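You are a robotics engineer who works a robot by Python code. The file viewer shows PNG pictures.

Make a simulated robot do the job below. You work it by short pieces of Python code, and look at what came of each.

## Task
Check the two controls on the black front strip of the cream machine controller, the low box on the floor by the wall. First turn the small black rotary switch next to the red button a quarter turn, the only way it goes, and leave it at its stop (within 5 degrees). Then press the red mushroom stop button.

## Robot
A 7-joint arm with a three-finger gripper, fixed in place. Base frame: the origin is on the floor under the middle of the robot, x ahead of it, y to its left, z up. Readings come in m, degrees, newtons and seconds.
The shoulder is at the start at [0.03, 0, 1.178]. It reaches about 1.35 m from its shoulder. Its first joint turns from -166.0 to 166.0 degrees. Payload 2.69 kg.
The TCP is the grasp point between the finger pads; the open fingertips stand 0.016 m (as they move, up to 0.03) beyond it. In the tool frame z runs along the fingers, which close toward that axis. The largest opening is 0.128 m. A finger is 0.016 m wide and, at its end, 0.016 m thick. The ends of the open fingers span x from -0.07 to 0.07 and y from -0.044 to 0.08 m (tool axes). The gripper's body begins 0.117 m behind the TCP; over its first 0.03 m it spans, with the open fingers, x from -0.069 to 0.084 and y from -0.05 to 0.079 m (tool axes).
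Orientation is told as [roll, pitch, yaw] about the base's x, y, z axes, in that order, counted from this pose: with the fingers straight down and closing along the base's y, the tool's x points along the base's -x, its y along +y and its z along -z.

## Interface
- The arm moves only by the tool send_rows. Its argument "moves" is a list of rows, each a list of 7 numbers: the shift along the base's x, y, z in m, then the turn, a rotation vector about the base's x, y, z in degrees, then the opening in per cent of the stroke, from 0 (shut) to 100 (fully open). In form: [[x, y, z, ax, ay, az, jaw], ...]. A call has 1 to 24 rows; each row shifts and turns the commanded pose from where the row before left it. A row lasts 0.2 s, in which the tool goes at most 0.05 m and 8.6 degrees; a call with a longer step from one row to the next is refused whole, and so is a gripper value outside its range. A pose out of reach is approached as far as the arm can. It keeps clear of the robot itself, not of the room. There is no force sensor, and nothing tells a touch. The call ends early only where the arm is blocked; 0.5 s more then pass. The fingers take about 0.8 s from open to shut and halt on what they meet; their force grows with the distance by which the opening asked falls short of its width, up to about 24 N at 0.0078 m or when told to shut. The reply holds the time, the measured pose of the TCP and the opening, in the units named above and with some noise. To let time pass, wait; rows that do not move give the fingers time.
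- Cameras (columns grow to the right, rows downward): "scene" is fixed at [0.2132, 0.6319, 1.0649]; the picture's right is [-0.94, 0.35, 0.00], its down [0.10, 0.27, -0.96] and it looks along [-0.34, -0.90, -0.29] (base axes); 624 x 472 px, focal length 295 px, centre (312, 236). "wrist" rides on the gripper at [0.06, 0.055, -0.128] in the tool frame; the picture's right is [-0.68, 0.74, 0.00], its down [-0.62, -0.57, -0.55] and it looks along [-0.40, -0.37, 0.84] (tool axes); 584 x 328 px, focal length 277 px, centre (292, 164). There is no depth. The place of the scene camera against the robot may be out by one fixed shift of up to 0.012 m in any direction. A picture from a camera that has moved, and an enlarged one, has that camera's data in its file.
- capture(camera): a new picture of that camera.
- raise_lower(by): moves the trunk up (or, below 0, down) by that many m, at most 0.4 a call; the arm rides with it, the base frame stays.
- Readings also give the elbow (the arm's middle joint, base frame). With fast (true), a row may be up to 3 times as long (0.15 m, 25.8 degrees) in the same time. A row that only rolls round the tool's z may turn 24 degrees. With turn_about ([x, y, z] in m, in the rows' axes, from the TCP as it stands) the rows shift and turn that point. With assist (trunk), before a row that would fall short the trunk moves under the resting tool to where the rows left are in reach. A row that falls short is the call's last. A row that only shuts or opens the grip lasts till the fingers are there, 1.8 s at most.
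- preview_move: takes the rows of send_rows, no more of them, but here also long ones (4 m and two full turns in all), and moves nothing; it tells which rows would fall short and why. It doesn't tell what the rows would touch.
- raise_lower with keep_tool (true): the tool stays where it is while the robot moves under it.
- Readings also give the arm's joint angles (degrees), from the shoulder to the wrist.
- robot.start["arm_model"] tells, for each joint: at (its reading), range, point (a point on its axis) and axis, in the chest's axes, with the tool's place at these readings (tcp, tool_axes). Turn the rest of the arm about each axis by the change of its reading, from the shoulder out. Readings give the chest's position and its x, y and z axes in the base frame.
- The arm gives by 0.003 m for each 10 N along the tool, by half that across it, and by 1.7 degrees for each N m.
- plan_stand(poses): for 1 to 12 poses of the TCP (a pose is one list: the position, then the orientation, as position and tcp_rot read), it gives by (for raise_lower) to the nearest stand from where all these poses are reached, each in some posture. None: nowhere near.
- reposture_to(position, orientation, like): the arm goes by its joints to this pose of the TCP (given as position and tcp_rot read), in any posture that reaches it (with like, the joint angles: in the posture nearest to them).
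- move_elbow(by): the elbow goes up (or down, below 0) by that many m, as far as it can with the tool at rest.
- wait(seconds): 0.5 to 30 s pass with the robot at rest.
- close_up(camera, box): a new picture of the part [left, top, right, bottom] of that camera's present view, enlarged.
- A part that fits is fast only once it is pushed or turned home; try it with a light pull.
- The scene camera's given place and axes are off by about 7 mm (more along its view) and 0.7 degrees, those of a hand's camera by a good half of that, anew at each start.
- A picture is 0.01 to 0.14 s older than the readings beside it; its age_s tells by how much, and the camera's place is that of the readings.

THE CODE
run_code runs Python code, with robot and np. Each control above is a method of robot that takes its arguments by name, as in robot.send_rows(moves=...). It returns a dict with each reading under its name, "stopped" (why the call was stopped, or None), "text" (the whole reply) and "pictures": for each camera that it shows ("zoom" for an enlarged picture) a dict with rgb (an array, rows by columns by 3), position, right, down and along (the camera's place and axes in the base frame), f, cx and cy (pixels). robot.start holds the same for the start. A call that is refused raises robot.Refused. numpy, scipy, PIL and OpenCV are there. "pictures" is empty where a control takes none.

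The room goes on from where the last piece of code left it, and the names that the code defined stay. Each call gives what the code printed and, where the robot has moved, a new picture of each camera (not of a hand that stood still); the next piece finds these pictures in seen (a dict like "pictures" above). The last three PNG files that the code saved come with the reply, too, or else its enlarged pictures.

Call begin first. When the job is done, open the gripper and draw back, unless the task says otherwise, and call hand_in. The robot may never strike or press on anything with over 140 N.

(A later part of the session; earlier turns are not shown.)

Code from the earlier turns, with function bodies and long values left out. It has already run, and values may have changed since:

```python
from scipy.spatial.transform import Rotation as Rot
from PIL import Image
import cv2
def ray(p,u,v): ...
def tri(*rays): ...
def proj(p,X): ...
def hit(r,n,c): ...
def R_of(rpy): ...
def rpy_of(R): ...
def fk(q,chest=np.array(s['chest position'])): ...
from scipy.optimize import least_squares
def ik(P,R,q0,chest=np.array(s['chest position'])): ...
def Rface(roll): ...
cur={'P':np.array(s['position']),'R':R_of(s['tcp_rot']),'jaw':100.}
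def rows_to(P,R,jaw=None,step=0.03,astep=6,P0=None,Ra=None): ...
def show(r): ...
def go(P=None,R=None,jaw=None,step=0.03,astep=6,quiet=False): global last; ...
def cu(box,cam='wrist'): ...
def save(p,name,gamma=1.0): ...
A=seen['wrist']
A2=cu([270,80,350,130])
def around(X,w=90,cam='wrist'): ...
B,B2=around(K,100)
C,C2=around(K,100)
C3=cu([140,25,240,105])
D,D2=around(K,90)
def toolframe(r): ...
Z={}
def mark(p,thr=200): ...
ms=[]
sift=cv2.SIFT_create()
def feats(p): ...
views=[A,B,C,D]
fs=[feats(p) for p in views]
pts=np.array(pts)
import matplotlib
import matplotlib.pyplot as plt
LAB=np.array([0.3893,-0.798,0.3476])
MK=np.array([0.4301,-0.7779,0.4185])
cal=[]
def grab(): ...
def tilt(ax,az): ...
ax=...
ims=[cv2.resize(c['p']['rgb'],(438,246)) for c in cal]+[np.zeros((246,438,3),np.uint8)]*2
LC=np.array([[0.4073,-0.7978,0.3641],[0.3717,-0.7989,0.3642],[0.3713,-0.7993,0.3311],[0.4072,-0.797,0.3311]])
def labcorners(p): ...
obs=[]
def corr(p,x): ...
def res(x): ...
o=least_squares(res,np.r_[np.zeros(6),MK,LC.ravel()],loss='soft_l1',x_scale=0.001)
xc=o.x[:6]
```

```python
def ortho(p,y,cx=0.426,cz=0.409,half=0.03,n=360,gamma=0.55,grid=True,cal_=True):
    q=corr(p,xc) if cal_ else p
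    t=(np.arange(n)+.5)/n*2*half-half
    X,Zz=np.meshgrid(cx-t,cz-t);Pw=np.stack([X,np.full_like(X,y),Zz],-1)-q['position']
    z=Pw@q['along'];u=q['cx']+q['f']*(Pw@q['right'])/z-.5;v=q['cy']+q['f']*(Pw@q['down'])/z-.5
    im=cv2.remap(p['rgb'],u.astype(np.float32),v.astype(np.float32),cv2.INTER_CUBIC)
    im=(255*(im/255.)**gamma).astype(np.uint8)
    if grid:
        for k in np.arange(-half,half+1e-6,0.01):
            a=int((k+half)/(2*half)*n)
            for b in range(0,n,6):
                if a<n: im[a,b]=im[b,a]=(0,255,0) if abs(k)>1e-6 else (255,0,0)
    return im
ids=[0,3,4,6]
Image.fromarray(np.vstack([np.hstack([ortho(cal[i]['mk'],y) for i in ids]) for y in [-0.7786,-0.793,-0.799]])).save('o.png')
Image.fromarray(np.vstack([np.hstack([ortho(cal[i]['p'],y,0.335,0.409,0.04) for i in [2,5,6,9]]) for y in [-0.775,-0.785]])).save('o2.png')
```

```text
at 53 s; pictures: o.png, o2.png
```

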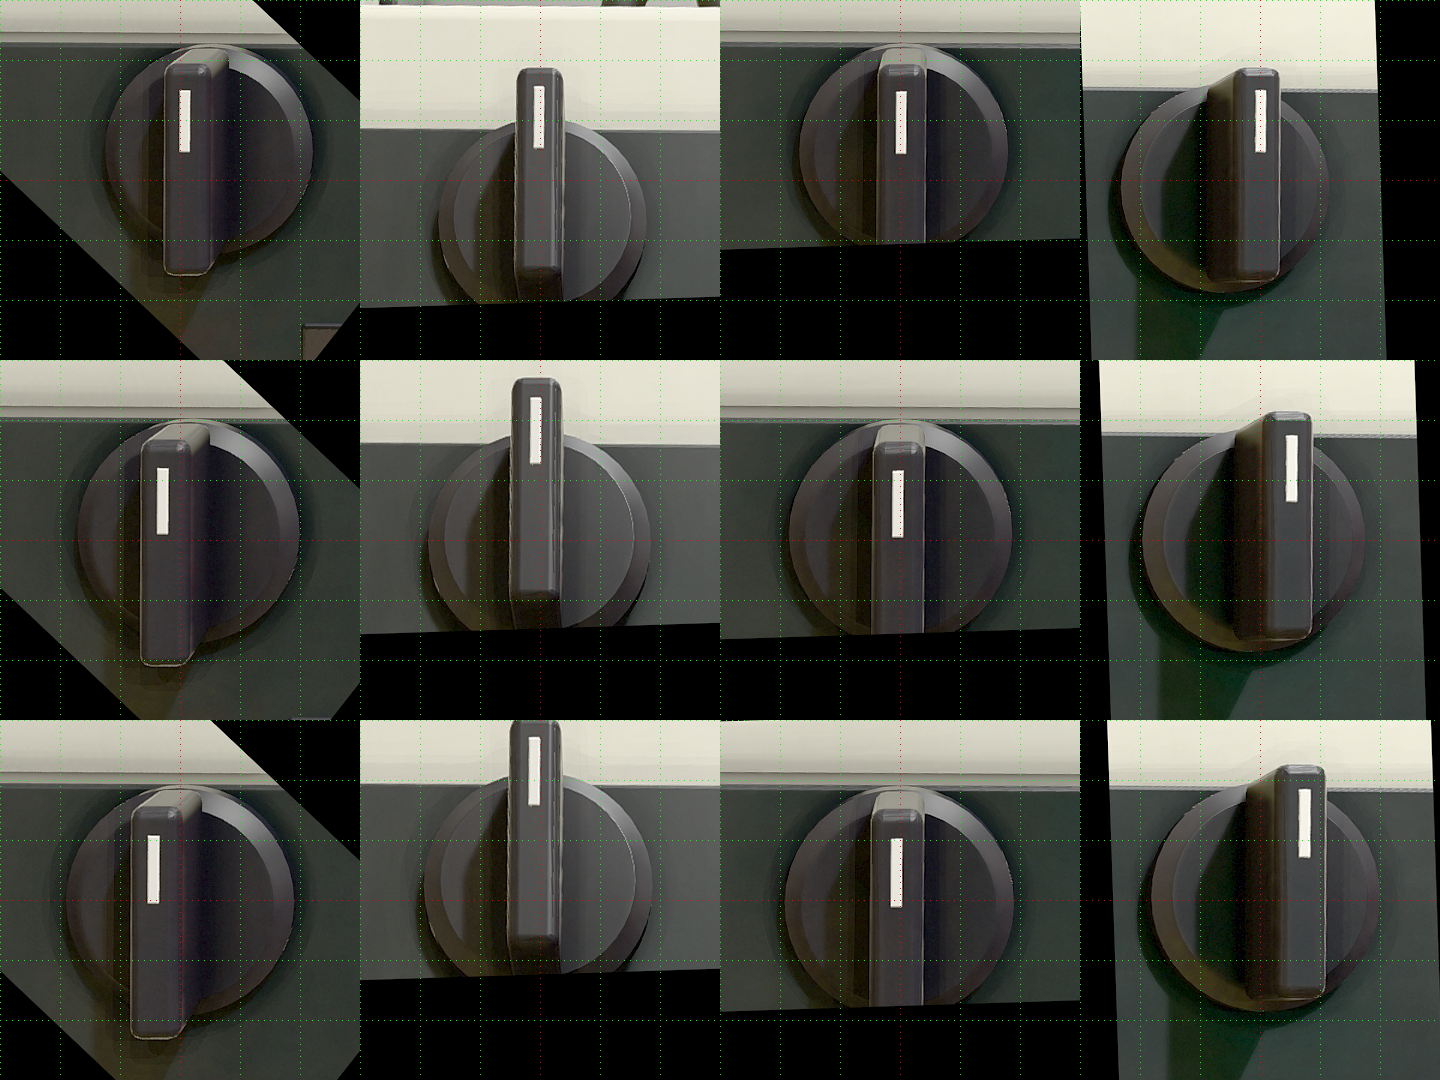

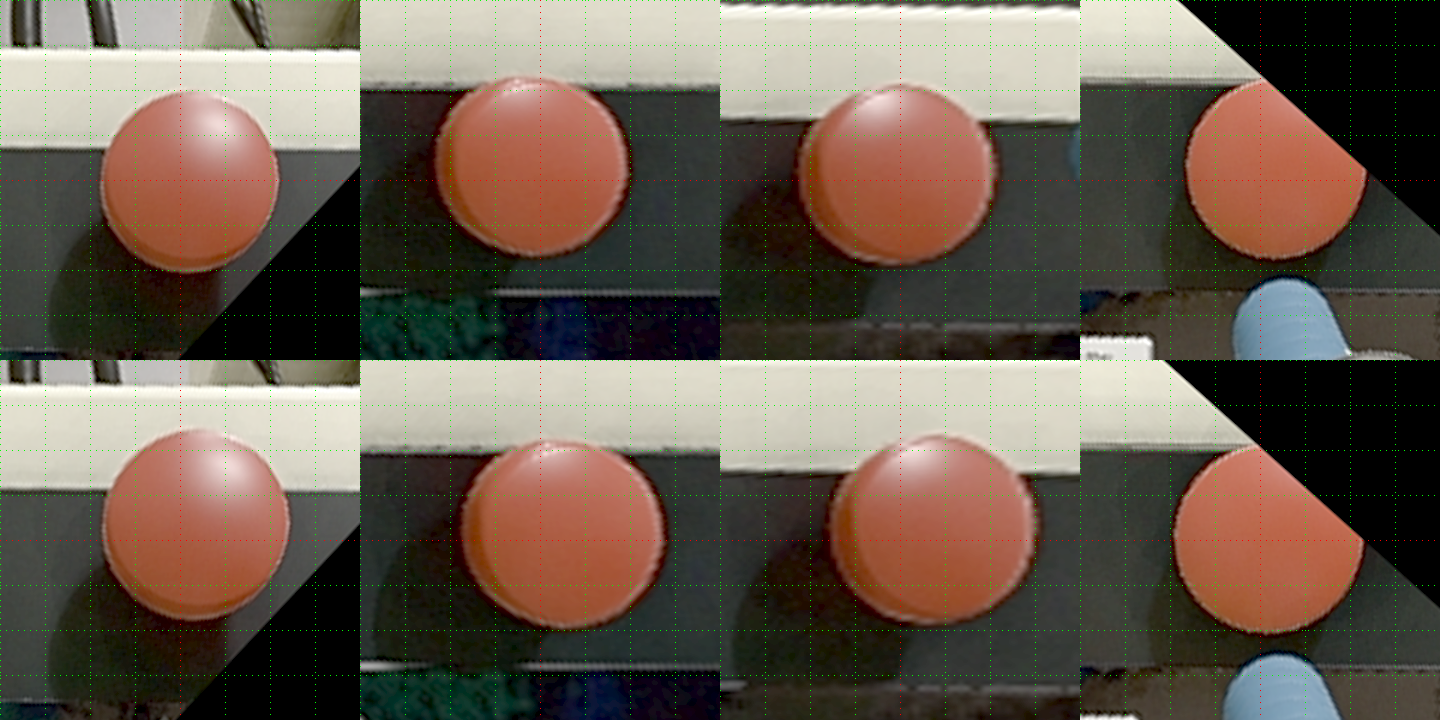

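```python
dirs=[np.array([0,1,0.]),np.array([.866,-.5,0]),np.array([-.866,-.5,0])]
def tipz(p,r):
    q=corr(p,xc);P,R=toolframe(r);rad=r['finger_gap']/2+0.008
    a=p['rgb'].astype(int);m=(a[...,2]-a[...,0]>28)&(a[...,2]>a[...,1]+8)
    out=[]
    for d in dirs:
        zs=np.arange(-0.005,0.06,0.00025)
        uv=np.array([proj(q,P+R@(d*rad+[0,0,z])) for z in zs])
        ok=(uv[:,0]>=0)&(uv[:,0]<m.shape[1])&(uv[:,1]>=0)&(uv[:,1]<m.shape[0])
        ins=[z for z,(u,v),o in zip(zs,uv,ok) if o and m[int(v),int(u)]]
        out.append(max(ins) if ins else np.nan)
    return np.array(out)
def overlay(p,r,z):
    q=corr(p,xc);P,R=toolframe(r);rad=r['finger_gap']/2+0.008;im=p['rgb'].copy()
    for d in dirs:
        for zz in z:
            c=np.array([proj(q,P+R@(d*rad+[.008*np.cos(t),.008*np.sin(t),zz])) for t in np.linspace(0,2*np.pi,40)])
            cv2.polylines(im,[(c*16).astype(np.int32)],True,(255,255,0),1,cv2.LINE_AA,4)
    return im
print('open',tipz(cal[0]['p'],cal[0]['r']),tipz(cal[4]['p'],cal[4]['r']))
for j in Z: print(j,tipz(*Z[j]))
Image.fromarray(np.vstack([np.hstack([overlay(*Z[0],[0.025]),overlay(*Z[15],[0.025])]),np.hstack([overlay(*Z[35],[0.025]),overlay(cal[0]['p'],cal[0]['r'],[0.012])])])).save('z.png')
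```

```text
open [0.0315 0.029  0.0215] [0.0335 0.0273 0.0215]
0 [0.0448 0.0453 0.0598]
15 [0.0488 0.0483 0.0428]
35 [0.0508 0.0498 0.042 ]
at 53 s; pictures: z.png
```

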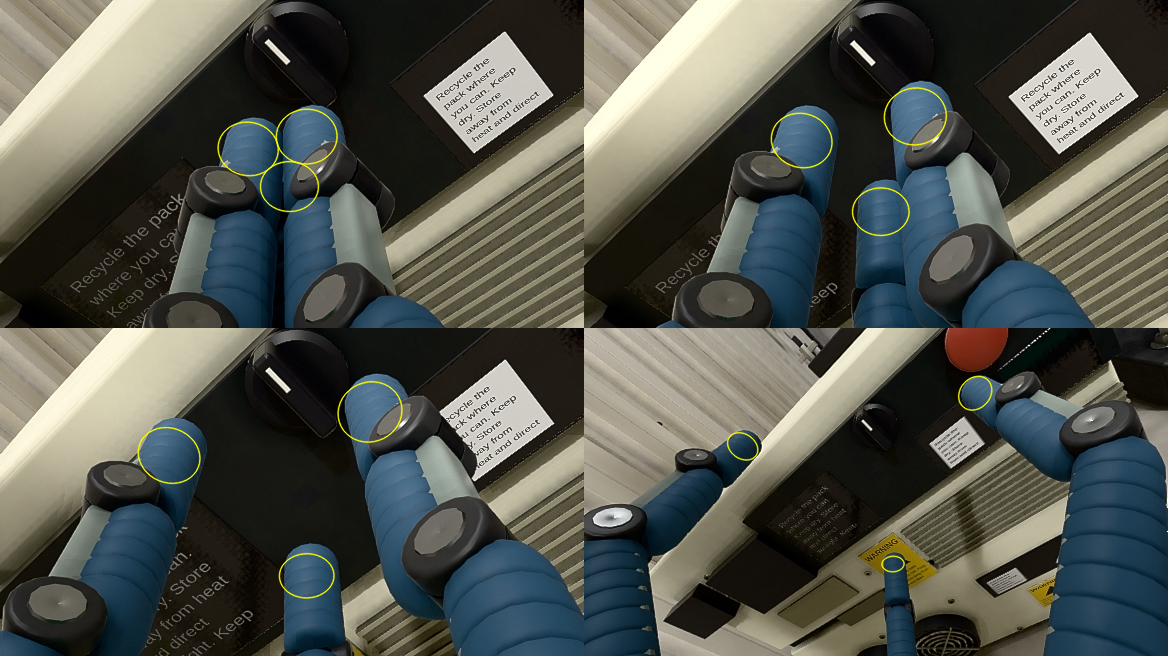

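```python
KN=np.array([0.426,0,0.4103])
def grip_pose(roll,y):
    R=Rface(roll);P=KN+[0,y,0]-R@np.array([0,0.004,0]);return P,R
def meas(n=4):
    rs=[robot.wait(seconds=0.5) for _ in range(n)]
    P=np.mean([r['position'] for r in rs],0);R=Rot.from_matrix([R_of(r['tcp_rot']) for r in rs]).mean().as_matrix()
    return P,R,rs[-1]
def err(P,R,n=2):
    Pm,Rm,r=meas(n);print('err mm',((Pm-P)*1000).round(1),'deg',Rot.from_matrix(Rm@R.T).as_rotvec(degrees=True).round(2),'gap',r['finger_gap']);return Pm-P,r
P,R=grip_pose(-90,-0.70);go(P,R,jaw=32)
P,R=grip_pose(-90,-0.738);go(P,R,step=0.01);e,r=err(P,R)
p=cu([230,80,350,190]);save(p,'g.png',0.6)
Image.fromarray(ortho(p,-0.7786,cz=0.4103)).save('o.png')
```

```text
t 54.6 pos [0.4293, -0.7004, 0.4084] rot [-41.6, 89.7, 48.1] gap 0.0403 q [46.4, 87.5, 46.1, 36.0, -135.7, 82.3, -7.1] stop None
t 55.8 pos [0.4297, -0.7396, 0.4085] rot [-43.7, 89.7, 45.9] gap 0.0403 q [48.8, 89.6, 43.1, 33.8, -137.7, 79.8, -8.8] stop None
err mm [ 0.  -1.5 -1.6] deg [ 0.15 -0.13 -0.3 ] gap 0.0406
at 57 s; pictures: scene, wrist, g.png, o.png
```

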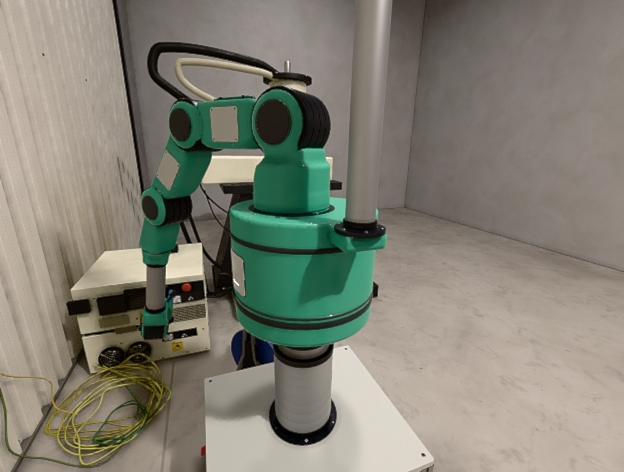

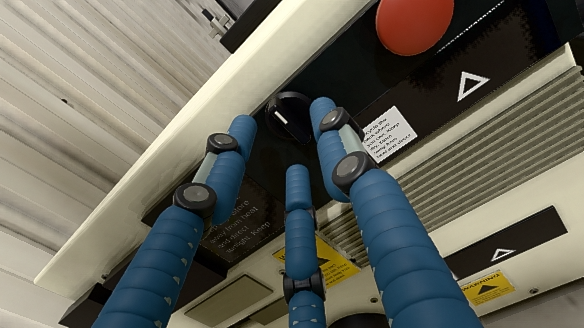

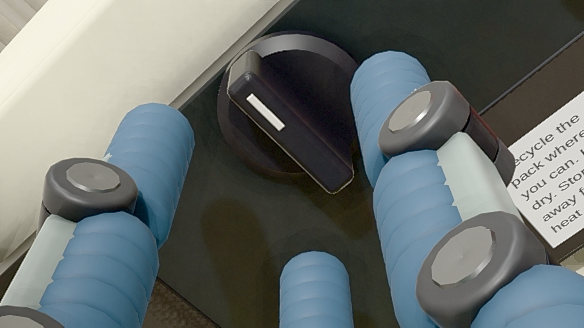

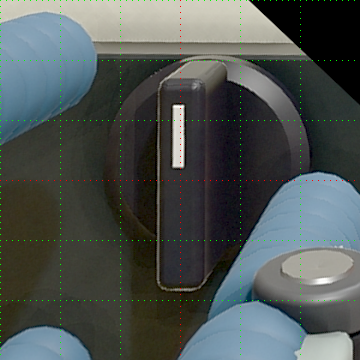

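```python
off=np.array([0,0.001,0.001])
P,R=grip_pose(-90,-0.7615);go(P+off,R,step=0.006);e,r=err(P,R)
p=cu([230,80,350,190]);save(p,'g.png',0.6)
Image.fromarray(ortho(p,-0.7786,cz=0.4103)).save('o.png')
```

```text
t 57.9 pos [0.4299, -0.7609, 0.41] rot [-46.7, 89.8, 43.0] gap 0.0406 q [50.2, 90.7, 41.4, 32.7, -138.9, 78.3, -9.7] stop None
err mm [ 0.   0.8 -0.4] deg [ 0.19 -0.16 -0.25] gap 0.0406
at 59 s; pictures: scene, wrist, g.png, o.png
```

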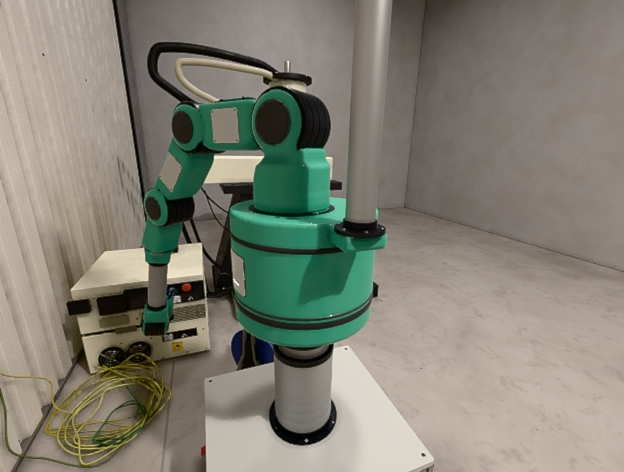

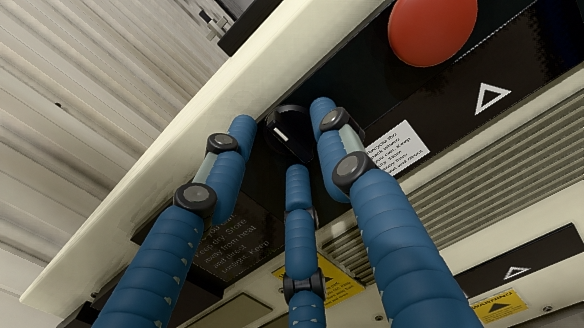

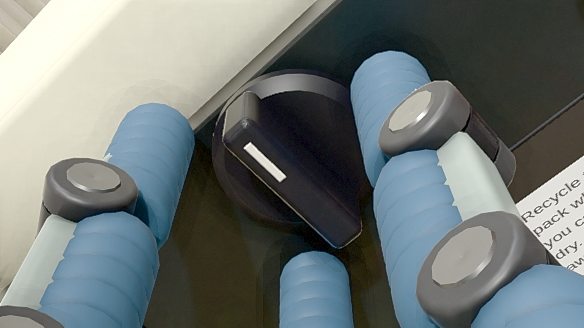

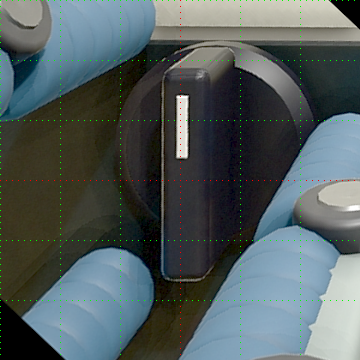

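```python
def angle(p):
    im=ortho(p,-0.7786,cz=0.4103,gamma=1,grid=False);g=im.min(2).astype(float)
    n,lab,st,ce=cv2.connectedComponentsWithStats((g>150).astype(np.uint8))
    c=[i for i in range(1,n) if 100<st[i,4]<1100 and np.hypot(*(ce[i]-180))<90]
    if not c: return None
    i=max(c,key=lambda i:st[i,4]);yy,xx=np.nonzero(lab==i);w,v=np.linalg.eigh(np.cov(xx,yy));d=v[:,1]
    if d@(ce[i]-180)<0:d=-d
    return round(float(np.degrees(np.arctan2(d[0],-d[1]))),1),((ce[i]-179.5)/6).round(1),int(st[i,4])
print('before',angle(p))
off=np.array([0,0.0,0.001]);go(P+off,R)
go(jaw=18);go(jaw=10);e,r=err(P,R)
p=cu([230,80,350,190]);save(p,'g.png',0.6);print(angle(p))
```

```text
before (0.8, array([ 0.4, -8.9]), 589)
t 59.4 pos [0.43, -0.7629, 0.411] rot [-42.6, 89.7, 47.1] gap 0.0406 q [50.3, 90.6, 41.5, 32.7, -139.0, 78.3, -9.7] stop None
t 60.2 pos [0.4302, -0.763, 0.4105] rot [-34.5, 89.7, 55.3] gap 0.023 q [50.3, 90.7, 41.4, 32.7, -139.0, 78.2, -9.7] stop None
t 61.2 pos [0.4305, -0.7617, 0.4105] rot [-50.0, 89.8, 40.0] gap 0.0161 q [50.3, 90.6, 41.5, 32.8, -139.4, 78.2, -9.6] stop None
err mm [ 0.5 -0.2  0.2] deg [ 0.19 -0.23  0.25] gap 0.0161
(0.1, array([ 1.5, -7.9]), 307)
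at 62 s; pictures: scene, wrist, g.png
```

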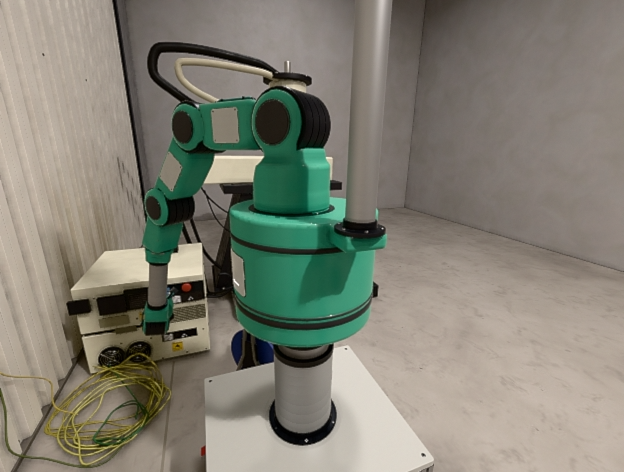

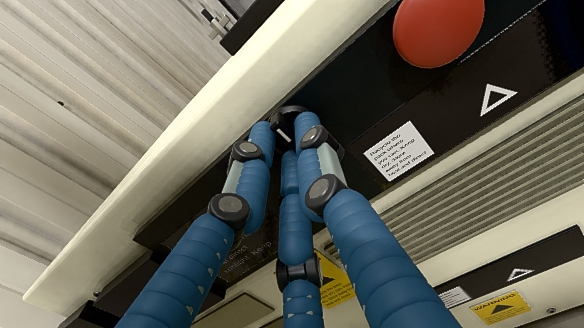

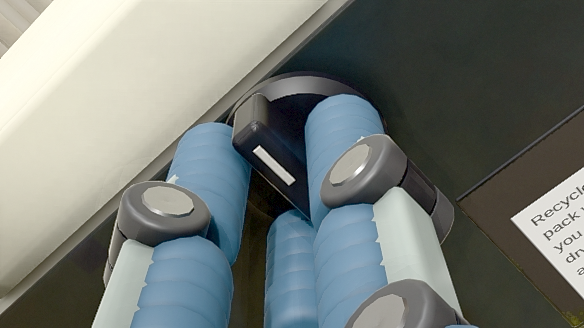

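```python
def angle(p):
    im=ortho(p,-0.7786,cz=0.4103,gamma=1,grid=False);g=im.min(2).astype(float)
    n,lab,st,ce=cv2.connectedComponentsWithStats((g>100).astype(np.uint8))
    c=[i for i in range(1,n) if 250<st[i,4]<1100 and 30<np.hypot(*(ce[i]-180))<75]
    if not c: return None
    i=min(c,key=lambda i:abs(st[i,4]-640));yy,xx=np.nonzero(lab==i);w,v=np.linalg.eigh(np.cov(xx,yy));d=v[:,1]
    if d@(ce[i]-180)<0:d=-d
    return round(float(np.degrees(np.arctan2(d[0],-d[1]))),1),((ce[i]-179.5)/6).round(1),int(st[i,4])
print('before',angle(p))
def turn(a,astep=2,jaw=None):
    global p
    a0=cur.get('a',0.);n=int(max(1,np.ceil(abs(a-a0)/astep)));rows=[];P0,Ra=cur['P'],cur['R']
    for t in np.linspace(a0,a,n+1)[1:]:
        P,R=grip_pose(-90+t,-0.7615);P=P+off
        rows+=rows_to(P,R,jaw,P0=P0,Ra=Ra);P0,Ra=P,R
    r=robot.send_rows(moves=rows);cur.update(P=P0,R=Ra,a=a,jaw=rows[0][6]);show(r)
    err(P0-off,Ra,1)
    p=cu([230,80,350,190]);print('tool',a,'mark',angle(p))
turn(6);save(p,'g.png',0.6);Image.fromarray(ortho(p,-0.7786,cz=0.4103)).save('o.png')
```

```text
before (0.6, array([ 1.5, -7.1]), 620)
t 63.1 pos [0.4304, -0.7617, 0.4109] rot [-89.2, 84.2, 1.0] gap 0.0161 q [50.3, 90.4, 42.0, 32.2, -139.5, 78.2, -4.1] stop None
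err mm [ 0.4 -0.2  0.2] deg [0.06 0.1  0.3 ] gap 0.0161
tool 6 mark (5.8, array([-0.1, -8.5]), 629)
at 64 s; pictures: scene, wrist, g.png, o.png
```

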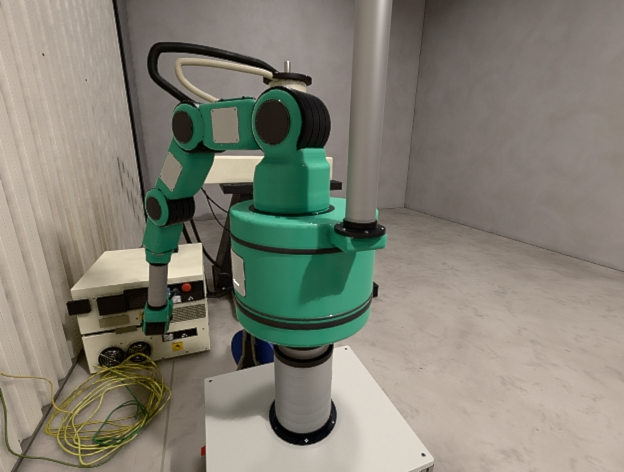

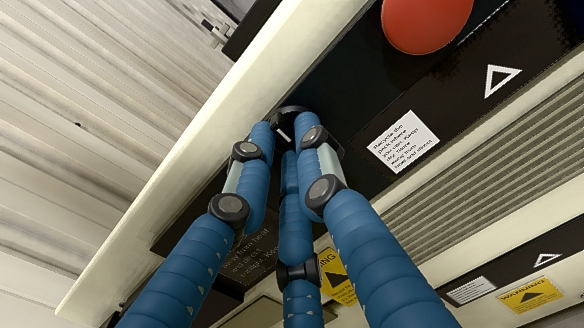

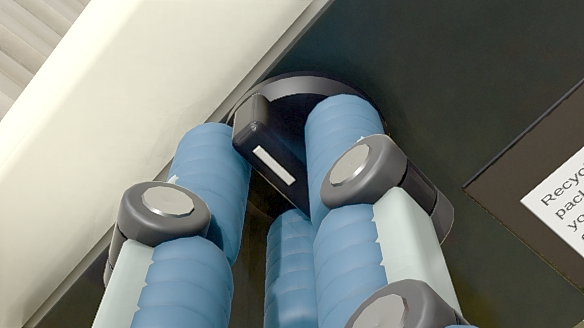

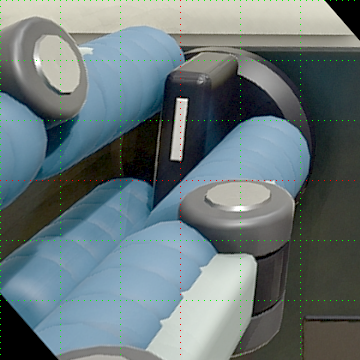

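```python
for a in [12,25,45,65,85]:
    turn(a,astep=3)
    m=angle(p)
    if m is None or abs(m[0]-a)>4: print('lagging');break
save(p,'g.png',0.6);Image.fromarray(ortho(p,-0.7786,cz=0.4103)).save('o.png')
```

```text
t 64.4 pos [0.4298, -0.7618, 0.4121] rot [-89.6, 78.0, 0.4] gap 0.0161 q [50.3, 90.3, 42.6, 31.7, -139.3, 78.1, 1.9] stop None
err mm [-0.2 -0.3  1. ] deg [0.08 0.   0.01] gap 0.0161
tool 12 mark (12.1, array([ 1.2, -7.7]), 629)
t 66.1 pos [0.4296, -0.7633, 0.4125] rot [-90.2, 65.1, 0.0] gap 0.0161 q [50.4, 89.9, 43.8, 30.4, -139.5, 77.9, 14.7] stop None
err mm [-0.  -1.8  0.5] deg [-0.13  0.    0.17] gap 0.0161
tool 25 mark (25.2, array([ 3.9, -8. ]), 602)
t 68.2 pos [0.4274, -0.7615, 0.4132] rot [-90.2, 44.8, 0.1] gap 0.0161 q [50.5, 89.4, 45.7, 28.5, -139.6, 77.5, 34.5] stop None
err mm [-1.4  0.   0.1] deg [-0.21 -0.1   0.31] gap 0.0161
tool 45 mark (44.6, array([ 5.6, -5.6]), 527)
t 71.3 pos [0.4263, -0.7624, 0.4146] rot [-90.1, 24.8, 0.0] gap 0.0161 q [50.6, 88.8, 47.7, 26.5, -139.4, 77.0, 54.1] stop None
err mm [-1.4 -0.9  0.7] deg [-0.18 -0.    0.08] gap 0.0161
tool 65 mark None
lagging
at 73 s; pictures: scene, wrist, g.png, o.png
```

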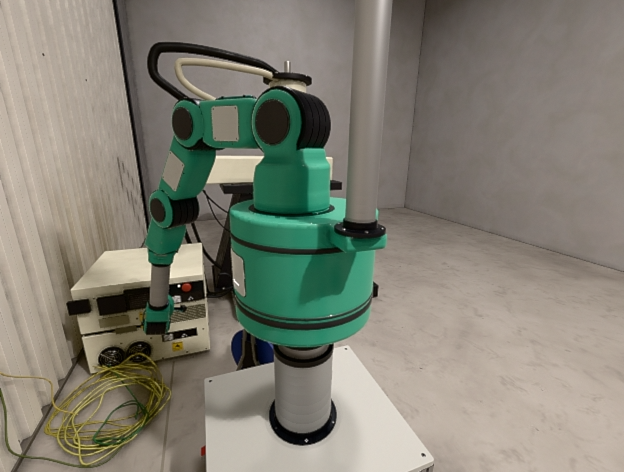

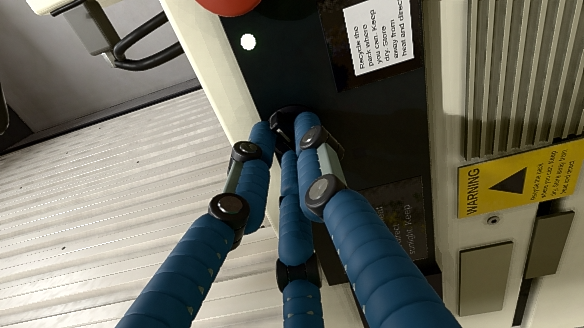

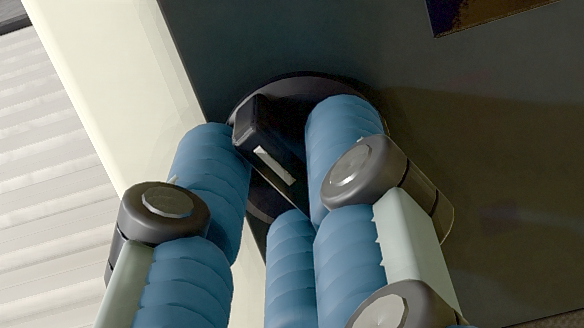

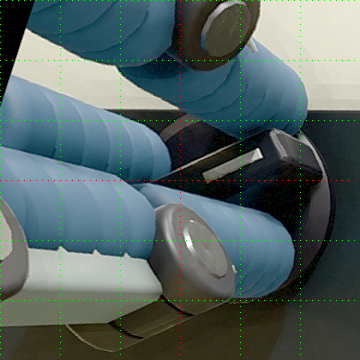

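```python
ims=[]
for a in [85,90]:
    turn(a,astep=2.5);ims.append(np.hstack([(255*(p['rgb']/255.)**.6).astype(np.uint8),ortho(p,-0.7786,cz=0.4103)[16:344]]))
Image.fromarray(np.vstack(ims)).save('o.png')
```

```text
t 76.9 pos [0.4256, -0.7627, 0.4145] rot [-89.6, 4.8, 0.4] gap 0.0161 q [50.8, 87.9, 50.0, 24.6, -139.7, 76.1, 74.1] stop None
err mm [-0.7 -1.2  0.2] deg [ 0.4  -0.3   0.37] gap 0.0161
tool 85 mark None
t 79.4 pos [0.4252, -0.7627, 0.4143] rot [-89.8, 0.0, 0.4] gap 0.0161 q [50.8, 88.0, 50.4, 24.0, -139.6, 76.1, 78.7] stop None
err mm [-0.8 -1.2  0. ] deg [ 0.2 -0.1  0.4] gap 0.0161
tool 90 mark None
at 81 s; pictures: scene, wrist, o.png
```

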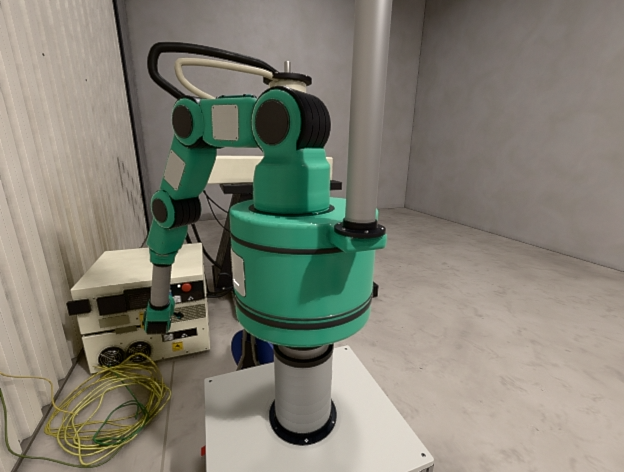

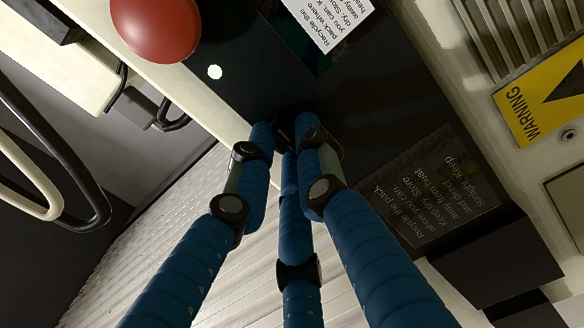

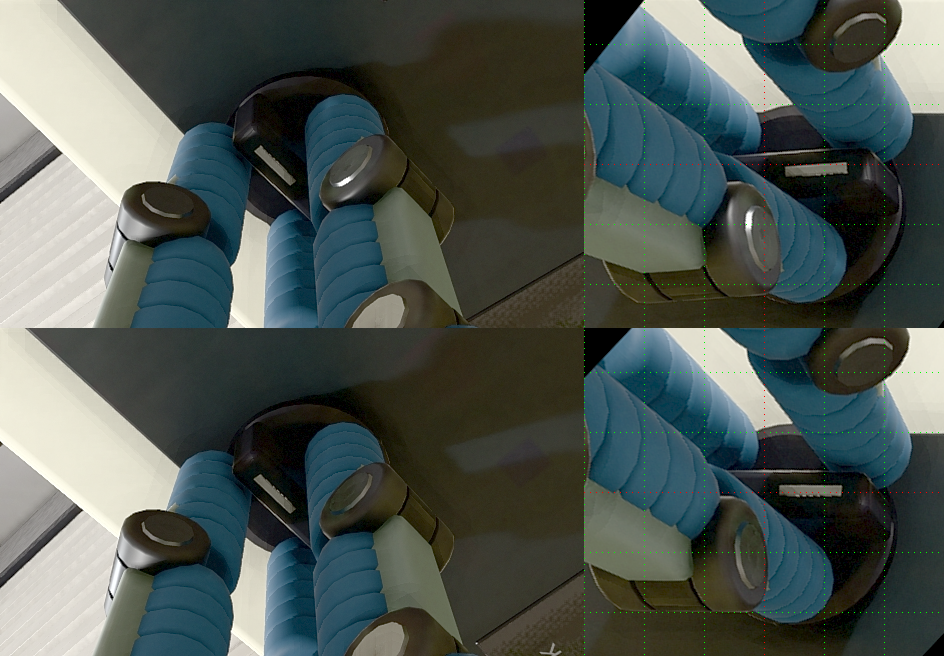

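```python
def angle(p,thr=None):
    im=ortho(p,-0.7786,cz=0.4103,gamma=1,grid=False);g=im.min(2).astype(float)
    t=0.55*np.percentile(g[172:190,205:250],85) if thr is None else thr
    n,lab,st,ce=cv2.connectedComponentsWithStats((g>t).astype(np.uint8))
    c=[i for i in range(1,n) if 250<st[i,4]<1100 and np.hypot(*(ce[i]-[228,180]))<22]
    if not c: return None
    i=min(c,key=lambda i:abs(st[i,4]-640));yy,xx=np.nonzero(lab==i);w,v=np.linalg.eigh(np.cov(xx,yy));d=v[:,1]
    if d@(ce[i]-180)<0:d=-d
    return round(float(np.degrees(np.arctan2(d[0],-d[1]))),1),((ce[i]-179.5)/6).round(1),int(st[i,4])
print(angle(p))
print('white spot on strip', hit(ray(corr(seen['wrist'],xc),215,72),[0,1,0],-0.7995))
ims=[]
for a in [92,94]:
    turn(a,astep=1);ims.append(np.hstack([(255*(p['rgb']/255.)**.6).astype(np.uint8),ortho(p,-0.7786,cz=0.4103)[16:344]]))
Image.fromarray(np.vstack(ims)).save('o.png')
```

```text
(91.1, array([ 7.9, -0.3]), 612)
white spot on strip [ 0.3677 -0.7995  0.4188]
t 83.7 pos [0.4251, -0.7627, 0.4145] rot [-89.7, -1.5, 0.3] gap 0.0163 q [50.8, 87.9, 50.5, 23.8, -139.6, 76.1, 80.1] stop None
err mm [-0.8 -1.2  0.2] deg [0.2  0.4  0.21] gap 0.0163
tool 92 mark (91.4, array([10. ,  0.5]), 606)
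t 86.2 pos [0.4243, -0.762, 0.415] rot [-89.6, -3.3, 0.3] gap 0.0173 q [50.8, 87.7, 50.8, 23.8, -139.6, 75.9, 81.9] stop None
err mm [-1.5 -0.4  0.6] deg [0.2  0.5  0.21] gap 0.0173
tool 94 mark (91.0, array([7.9, 1. ]), 625)
at 88 s; pictures: scene, wrist, o.png
```

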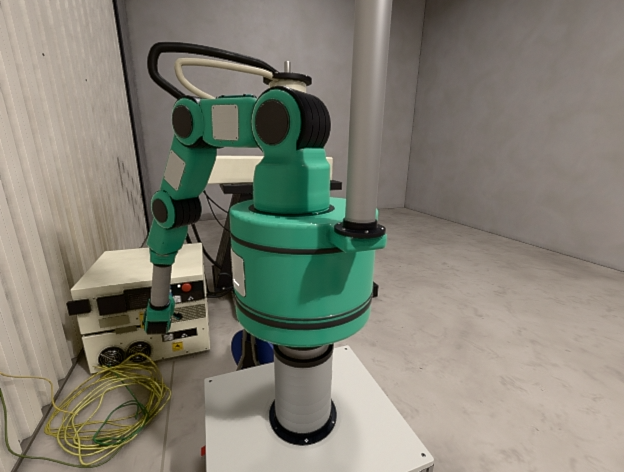

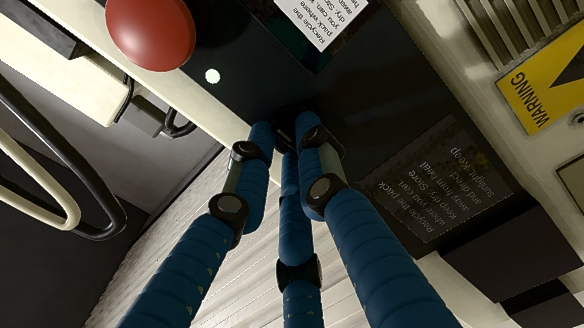

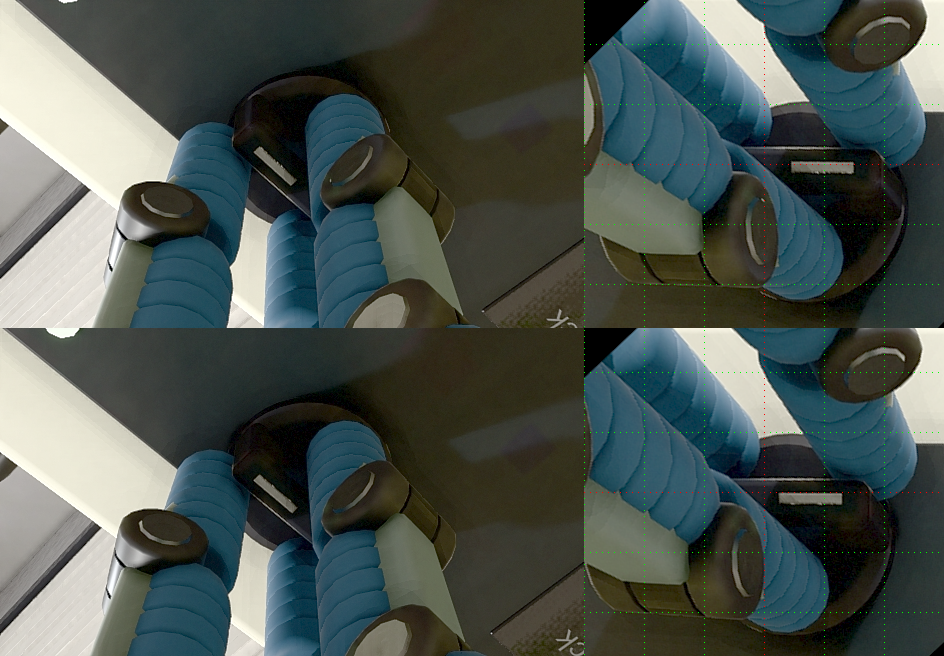

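```python
turn(92,astep=1)
go(jaw=32);robot.wait(seconds=0.5)
go(cur['P']+[0,0.06,0],step=0.01)
go([0.385,-0.70,0.405],Rface(-135),astep=8,jaw=100);r=robot.wait(seconds=1)
E=robot.capture(camera='wrist')['pictures']['wrist']
def near(X,w):
    u,v=proj(corr(robot.capture(camera='wrist')['pictures']['wrist'],xc),X);h=w*328/584
    l=min(max(u-w/2,0),584-w);t=min(max(v-h/2,0),328-h);return cu([int(l),int(t),int(l+w),int(t+h)])
p=near([0.426,-0.785,0.41],130);print(angle(p))
Image.fromarray(ortho(p,-0.7786,cz=0.4103)).save('o.png')
```

```text
t 90.4 pos [0.4245, -0.7619, 0.4147] rot [-89.8, -2.3, 0.2] gap 0.0169 q [50.7, 88.0, 50.5, 23.7, -139.5, 76.1, 80.9] stop None
err mm [-1.4 -0.5  0.5] deg [ 0.3  -0.3   0.21] gap 0.0169
tool 92 mark (91.4, array([ 8.4, -0.1]), 615)
t 93.1 pos [0.4247, -0.7626, 0.4151] rot [-89.7, -2.3, 0.2] gap 0.0405 q [50.7, 87.8, 50.6, 23.9, -139.4, 76.0, 80.8] stop None
t 96.1 pos [0.4248, -0.7032, 0.4149] rot [-89.6, -2.3, 0.1] gap 0.0405 q [47.0, 83.9, 55.6, 27.4, -136.3, 80.1, 83.3] stop None
t 100.5 pos [0.3838, -0.6994, 0.4033] rot [90.1, 45.0, -179.9] gap 0.1282 q [49.9, 88.5, 42.4, 43.5, -139.7, 85.8, -48.6] stop None
(90.3, array([8.4, 0.1]), 689)
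at 104 s; pictures: scene, wrist, o.png
```

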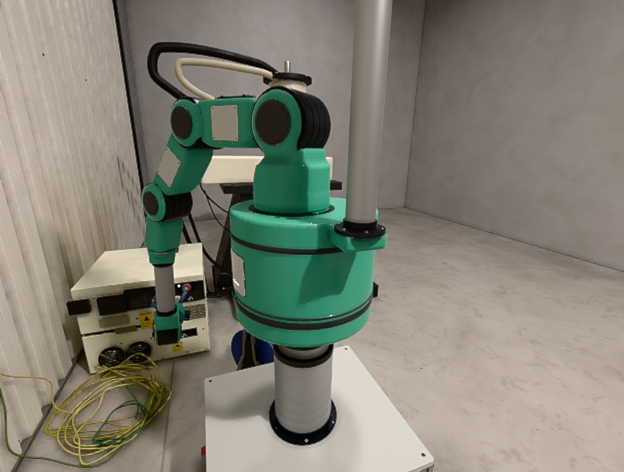

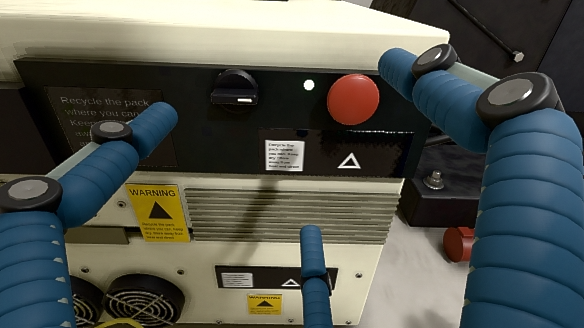

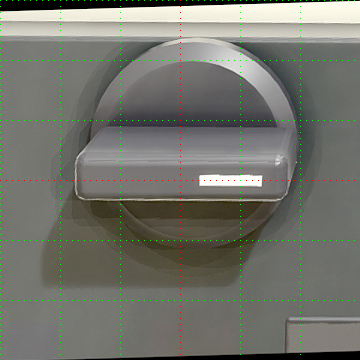

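```python
BT=np.array([0.332,-0.783,0.4102])
Eb=near(BT,130)
go(jaw=0,quiet=True)
Pobl=np.array([0.375,-0.715,0.44]);Robl=tilt(40,0)@Rface(-135)
print(Robl[:,2]);print(robot.preview_move(moves=rows_to(Pobl,Robl))['text'])
go(Pobl,Robl);robot.wait(seconds=1)
Ob=near(BT,130);save(Ob,'ob.png',0.6)
```

```text
[ 0.     -0.766  -0.6428]
every row is in reach
t 110.7 pos [0.3729, -0.7149, 0.4397] rot [40.4, 32.9, 147.2] gap 0.0026 q [55.4, 63.0, 43.3, 66.4, -141.1, 44.4, -51.1] stop None
at 113 s; pictures: scene, wrist, ob.png
```

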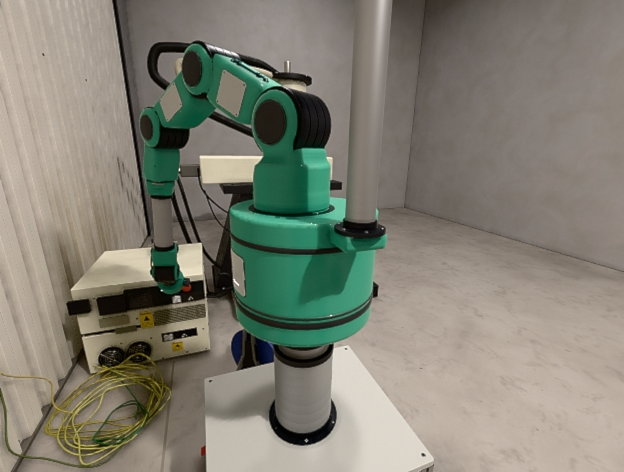

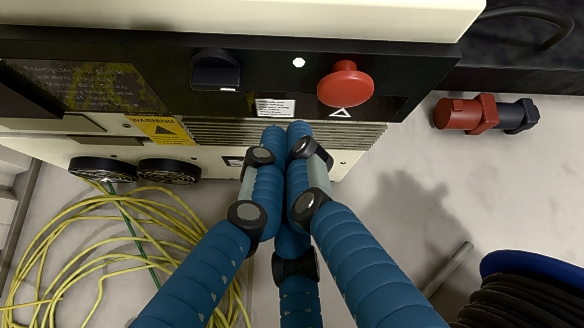

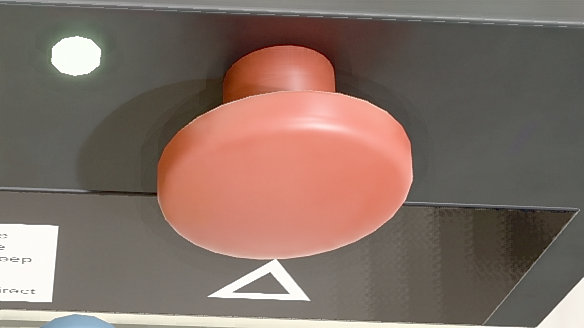

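```python
def redc(p):
    a=p['rgb'].astype(float);m=((a[...,0]>1.45*a[...,1])&(a[...,0]>60)).astype(np.uint8)
    cs,_=cv2.findContours(m,cv2.RETR_EXTERNAL,cv2.CHAIN_APPROX_NONE);u=proj(corr(p,xc),BT)
    c=max(cs,key=lambda c:cv2.pointPolygonTest(c,(float(u[0]),float(u[1])),True));return c[:,0]+.5
def cap(x):
    cx,cz,Rr,y0,y1,h=x;t=np.linspace(0,2*np.pi,72,endpoint=False);pts=[]
    for rr,y in [(Rr,y0)]+[(Rr*np.cos(a),y1+h*np.sin(a)) for a in np.linspace(0,np.pi/2,10)]:
        pts.append(np.c_[cx+rr*np.cos(t),np.full(72,y),cz+rr*np.sin(t)])
    return np.vstack(pts)
def projs(q,X):
    d=X-q['position'];z=d@q['along'];return np.c_[q['cx']+q['f']*(d@q['right'])/z,q['cy']+q['f']*(d@q['down'])/z]
th=np.radians(np.arange(0,360,10));U=np.c_[np.cos(th),np.sin(th)]
vs=[(Ob,~((th>np.radians(225))&(th<np.radians(315)))),(Eb,th>-1),(cal[2]['p'],th>-1),(cal[5]['p'],th>-1),(cal[6]['p'],th>-1)]
sup=[(redc(p)@U.T).max(0)+.5 for p,_ in vs]
def rs(x):
    X=cap(x);return np.concatenate([(((projs(corr(p,xc),X)@U.T).max(0)-s_)/p['f']*277)[m] for (p,m),s_ in zip(vs,sup)])
o=least_squares(rs,[.332,.4102,.02,-.786,-.78,.004],x_scale=.001,loss='soft_l1');xb=o.x;print(xb,np.sqrt(np.mean(o.fun**2)),'apex',xb[4]+xb[5])
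im=(255*(Ob['rgb']/255.)**.6).astype(np.uint8)
for u,v in projs(corr(Ob,xc),cap(xb)): cv2.circle(im,(int(u),int(v)),1,(0,255,255))
t=np.linspace(0,6.28,60)
for u,v in projs(corr(Ob,xc),np.c_[xb[0]+.009*np.cos(t),np.full(60,-.7995),xb[1]+.009*np.sin(t)]): cv2.circle(im,(int(u),int(v)),1,(255,255,0))
Image.fromarray(im).save('ob.png')
```

```text
[ 0.3326  0.4111  0.0204 -0.7824 -0.781   0.0108] 0.967552988287194 apex -0.770161969582269
at 113 s; pictures: ob.png
```

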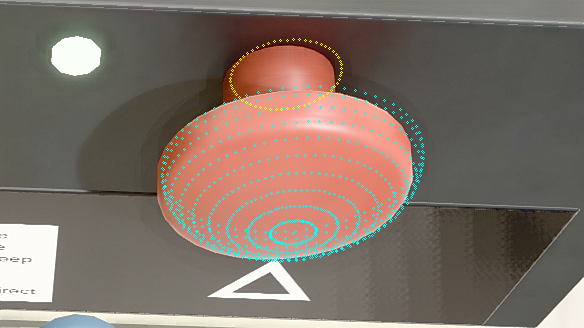

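```python
Rp=Rface(-135);Pb=np.array([0.3335,-0.70,0.4115])
go(Pb,Rp);Pb[1]=-0.735;go(Pb,step=0.01);e,r=err(Pb,Rp)
LAMP=np.array([0.3677,-0.7995,0.4188])
def state():
    p=cu([200,60,380,170]);q=corr(p,xc);u,v=proj(q,LAMP)
    a=p['rgb'];m=(a.min(2)>215).astype(np.uint8);n,lab,st,ce=cv2.connectedComponentsWithStats(m)
    c=[i for i in range(1,n) if np.hypot(*(ce[i]-[u,v]))<30 and st[i,4]>100]
    af=a.astype(float);red=(af[...,0]>1.45*af[...,1])&(af[...,0]>50);ys=np.nonzero(red.sum(1)>5)[0]
    return p,(ce[c[0]].round(1) if c else None),ys.min()
p,l,t=state();print(l,t);save(p,'g.png',0.7)
```

```text
t 117.2 pos [0.332, -0.7004, 0.4112] rot [90.3, 45.3, 180.0] gap 0.0026 q [54.2, 85.8, 45.7, 46.1, -144.0, 88.3, -46.1] stop None
t 118.7 pos [0.332, -0.7349, 0.4092] rot [90.2, 45.3, 179.9] gap 0.0026 q [56.4, 87.3, 43.3, 44.1, -146.0, 85.7, -47.6] stop None
err mm [-1.6  0.4 -2.4] deg [-0.  -0.2 -0.2] gap 0.0026
[140.9 135.9] 104
at 121 s; pictures: scene, wrist, g.png
```

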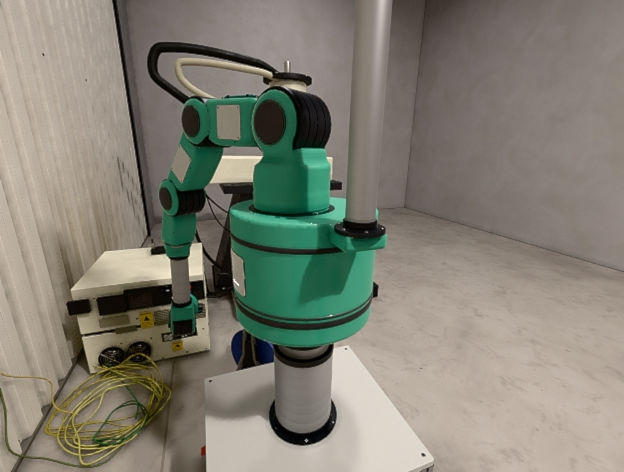

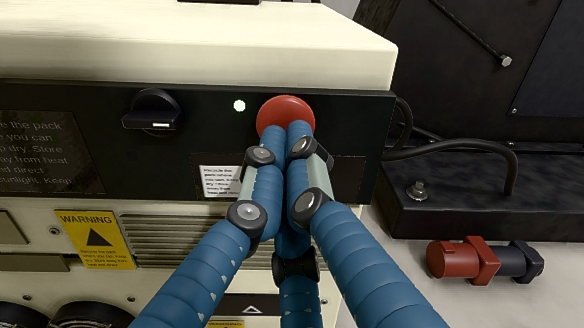

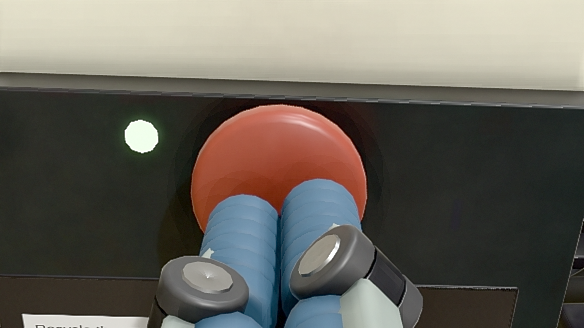

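```python
Pb+=[0.001,0,0.0015];log=[]
def step(y):
    Pb[1]=y;r=go(Pb,quiet=True,step=0.003);Pm,Rm,r=meas(2);p,l,t=state();log.append(p)
    print(round(y,4),'meas',Pm.round(4),'lag',round((Pm[1]-y)*1000,1),'gap',r['finger_gap'],'lamp',l,'redtop',t);return Pm[1]-y,l
for y in np.arange(-0.741,-0.7595,-0.002):
    lag,l=step(y)
    if lag>0.005: break
Image.fromarray(np.vstack([np.hstack([log[0]['rgb'],log[-3]['rgb']]),np.hstack([log[-2]['rgb'],log[-1]['rgb']])])).save('g.png')
```

```text
-0.741 meas [ 0.3328 -0.7402  0.4117] lag 0.8 gap 0.0026 lamp [142.3 152.2] redtop 121
-0.743 meas [ 0.3331 -0.7439  0.4118] lag -0.9 gap 0.0026 lamp [142.  154.4] redtop 124
-0.745 meas [ 0.3322 -0.7452  0.413 ] lag -0.2 gap 0.0026 lamp [138.9 160.1] redtop 129
-0.747 meas [ 0.3324 -0.7457  0.4126] lag 1.3 gap 0.0026 lamp [140.2 159.4] redtop 129
-0.749 meas [ 0.3318 -0.745   0.412 ] lag 4.0 gap 0.0026 lamp [140.3 159.6] redtop 128
-0.751 meas [ 0.3339 -0.752   0.4124] lag -1.0 gap 0.0026 lamp None redtop 131
-0.753 meas [ 0.3339 -0.7521  0.4121] lag 0.9 gap 0.0026 lamp None redtop 130
-0.755 meas [ 0.3338 -0.7521  0.4121] lag 2.9 gap 0.0026 lamp None redtop 130
-0.757 meas [ 0.3338 -0.7521  0.412 ] lag 4.9 gap 0.0026 lamp None redtop 130
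-0.759 meas [ 0.3338 -0.7522  0.412 ] lag 6.8 gap 0.0026 lamp None redtop 130
at 147 s; pictures: scene, wrist, g.png
```

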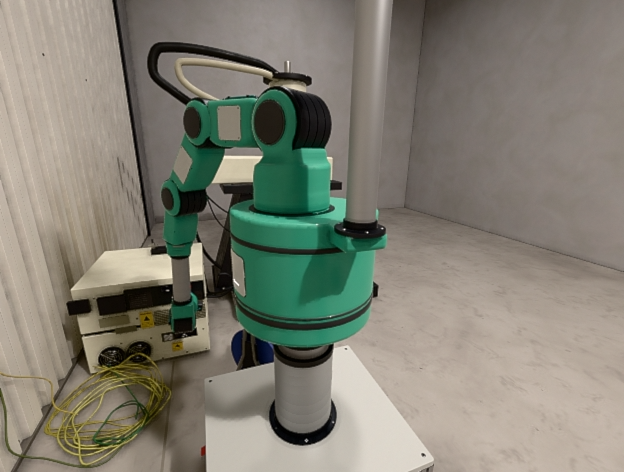

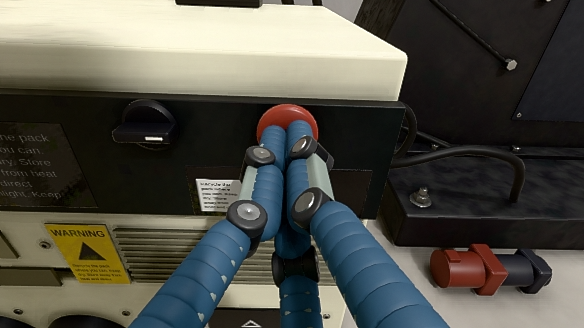

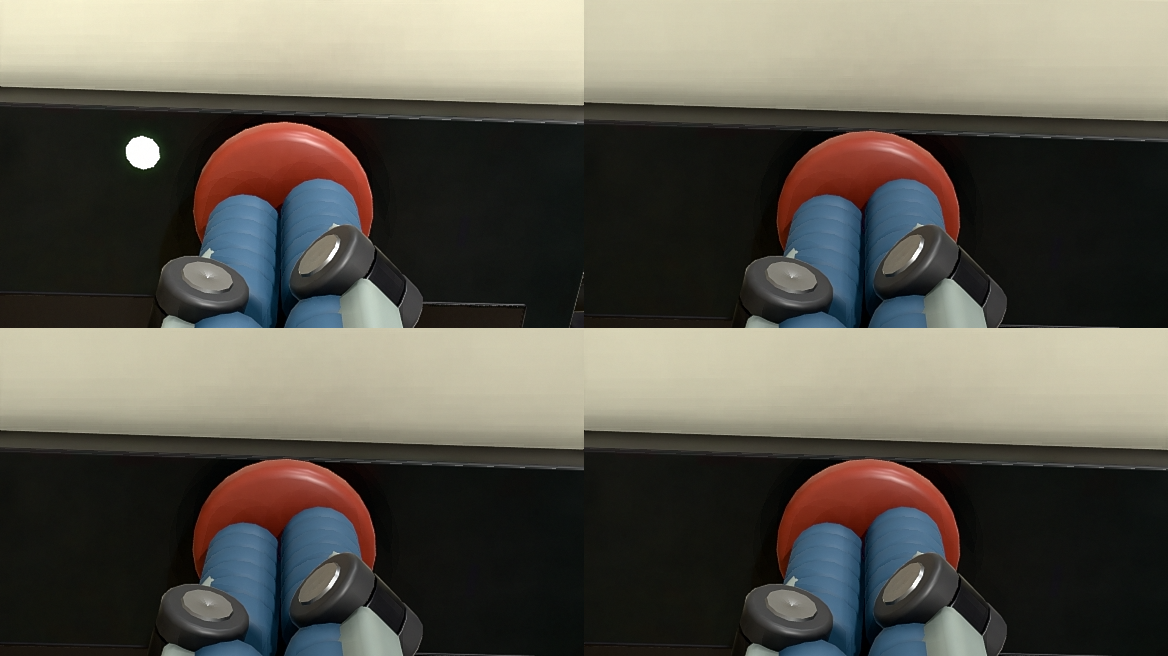

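```python
Pb[1]=-0.70;go(Pb,step=0.01)
go(Pobl,Robl);robot.wait(seconds=1)
Ob2=near(BT,130)
Image.fromarray((255*(np.vstack([Ob['rgb'],Ob2['rgb']])/255.)**.7).astype(np.uint8)).save('ob.png')
go([0.40,-0.69,0.405],Rface(-135));go(jaw=100);robot.wait(seconds=1)
p=near([0.426,-0.785,0.41],130);print('switch',angle(p))
Image.fromarray(ortho(p,-0.7786,cz=0.4103)).save('o.png')
```

```text
t 148.2 pos [0.3324, -0.7015, 0.4111] rot [90.0, 45.3, 179.7] gap 0.0026 q [54.3, 85.8, 45.4, 46.4, -144.0, 88.1, -46.1] stop None
t 150.2 pos [0.3751, -0.7163, 0.4392] rot [40.1, 32.8, 147.2] gap 0.0026 q [55.4, 63.1, 43.0, 66.5, -141.0, 44.1, -51.2] stop None
t 153.1 pos [0.4004, -0.6898, 0.4049] rot [89.9, 45.5, 180.0] gap 0.0026 q [47.9, 88.5, 42.0, 43.6, -137.8, 85.6, -48.5] stop None
t 155.1 pos [0.4001, -0.6897, 0.4046] rot [89.9, 45.5, 180.0] gap 0.1278 q [48.0, 88.6, 42.0, 43.6, -137.9, 85.6, -48.5] stop None
switch (90.6, array([10.8,  1.8]), 648)
at 156 s; pictures: scene, wrist, ob.png, o.png
```

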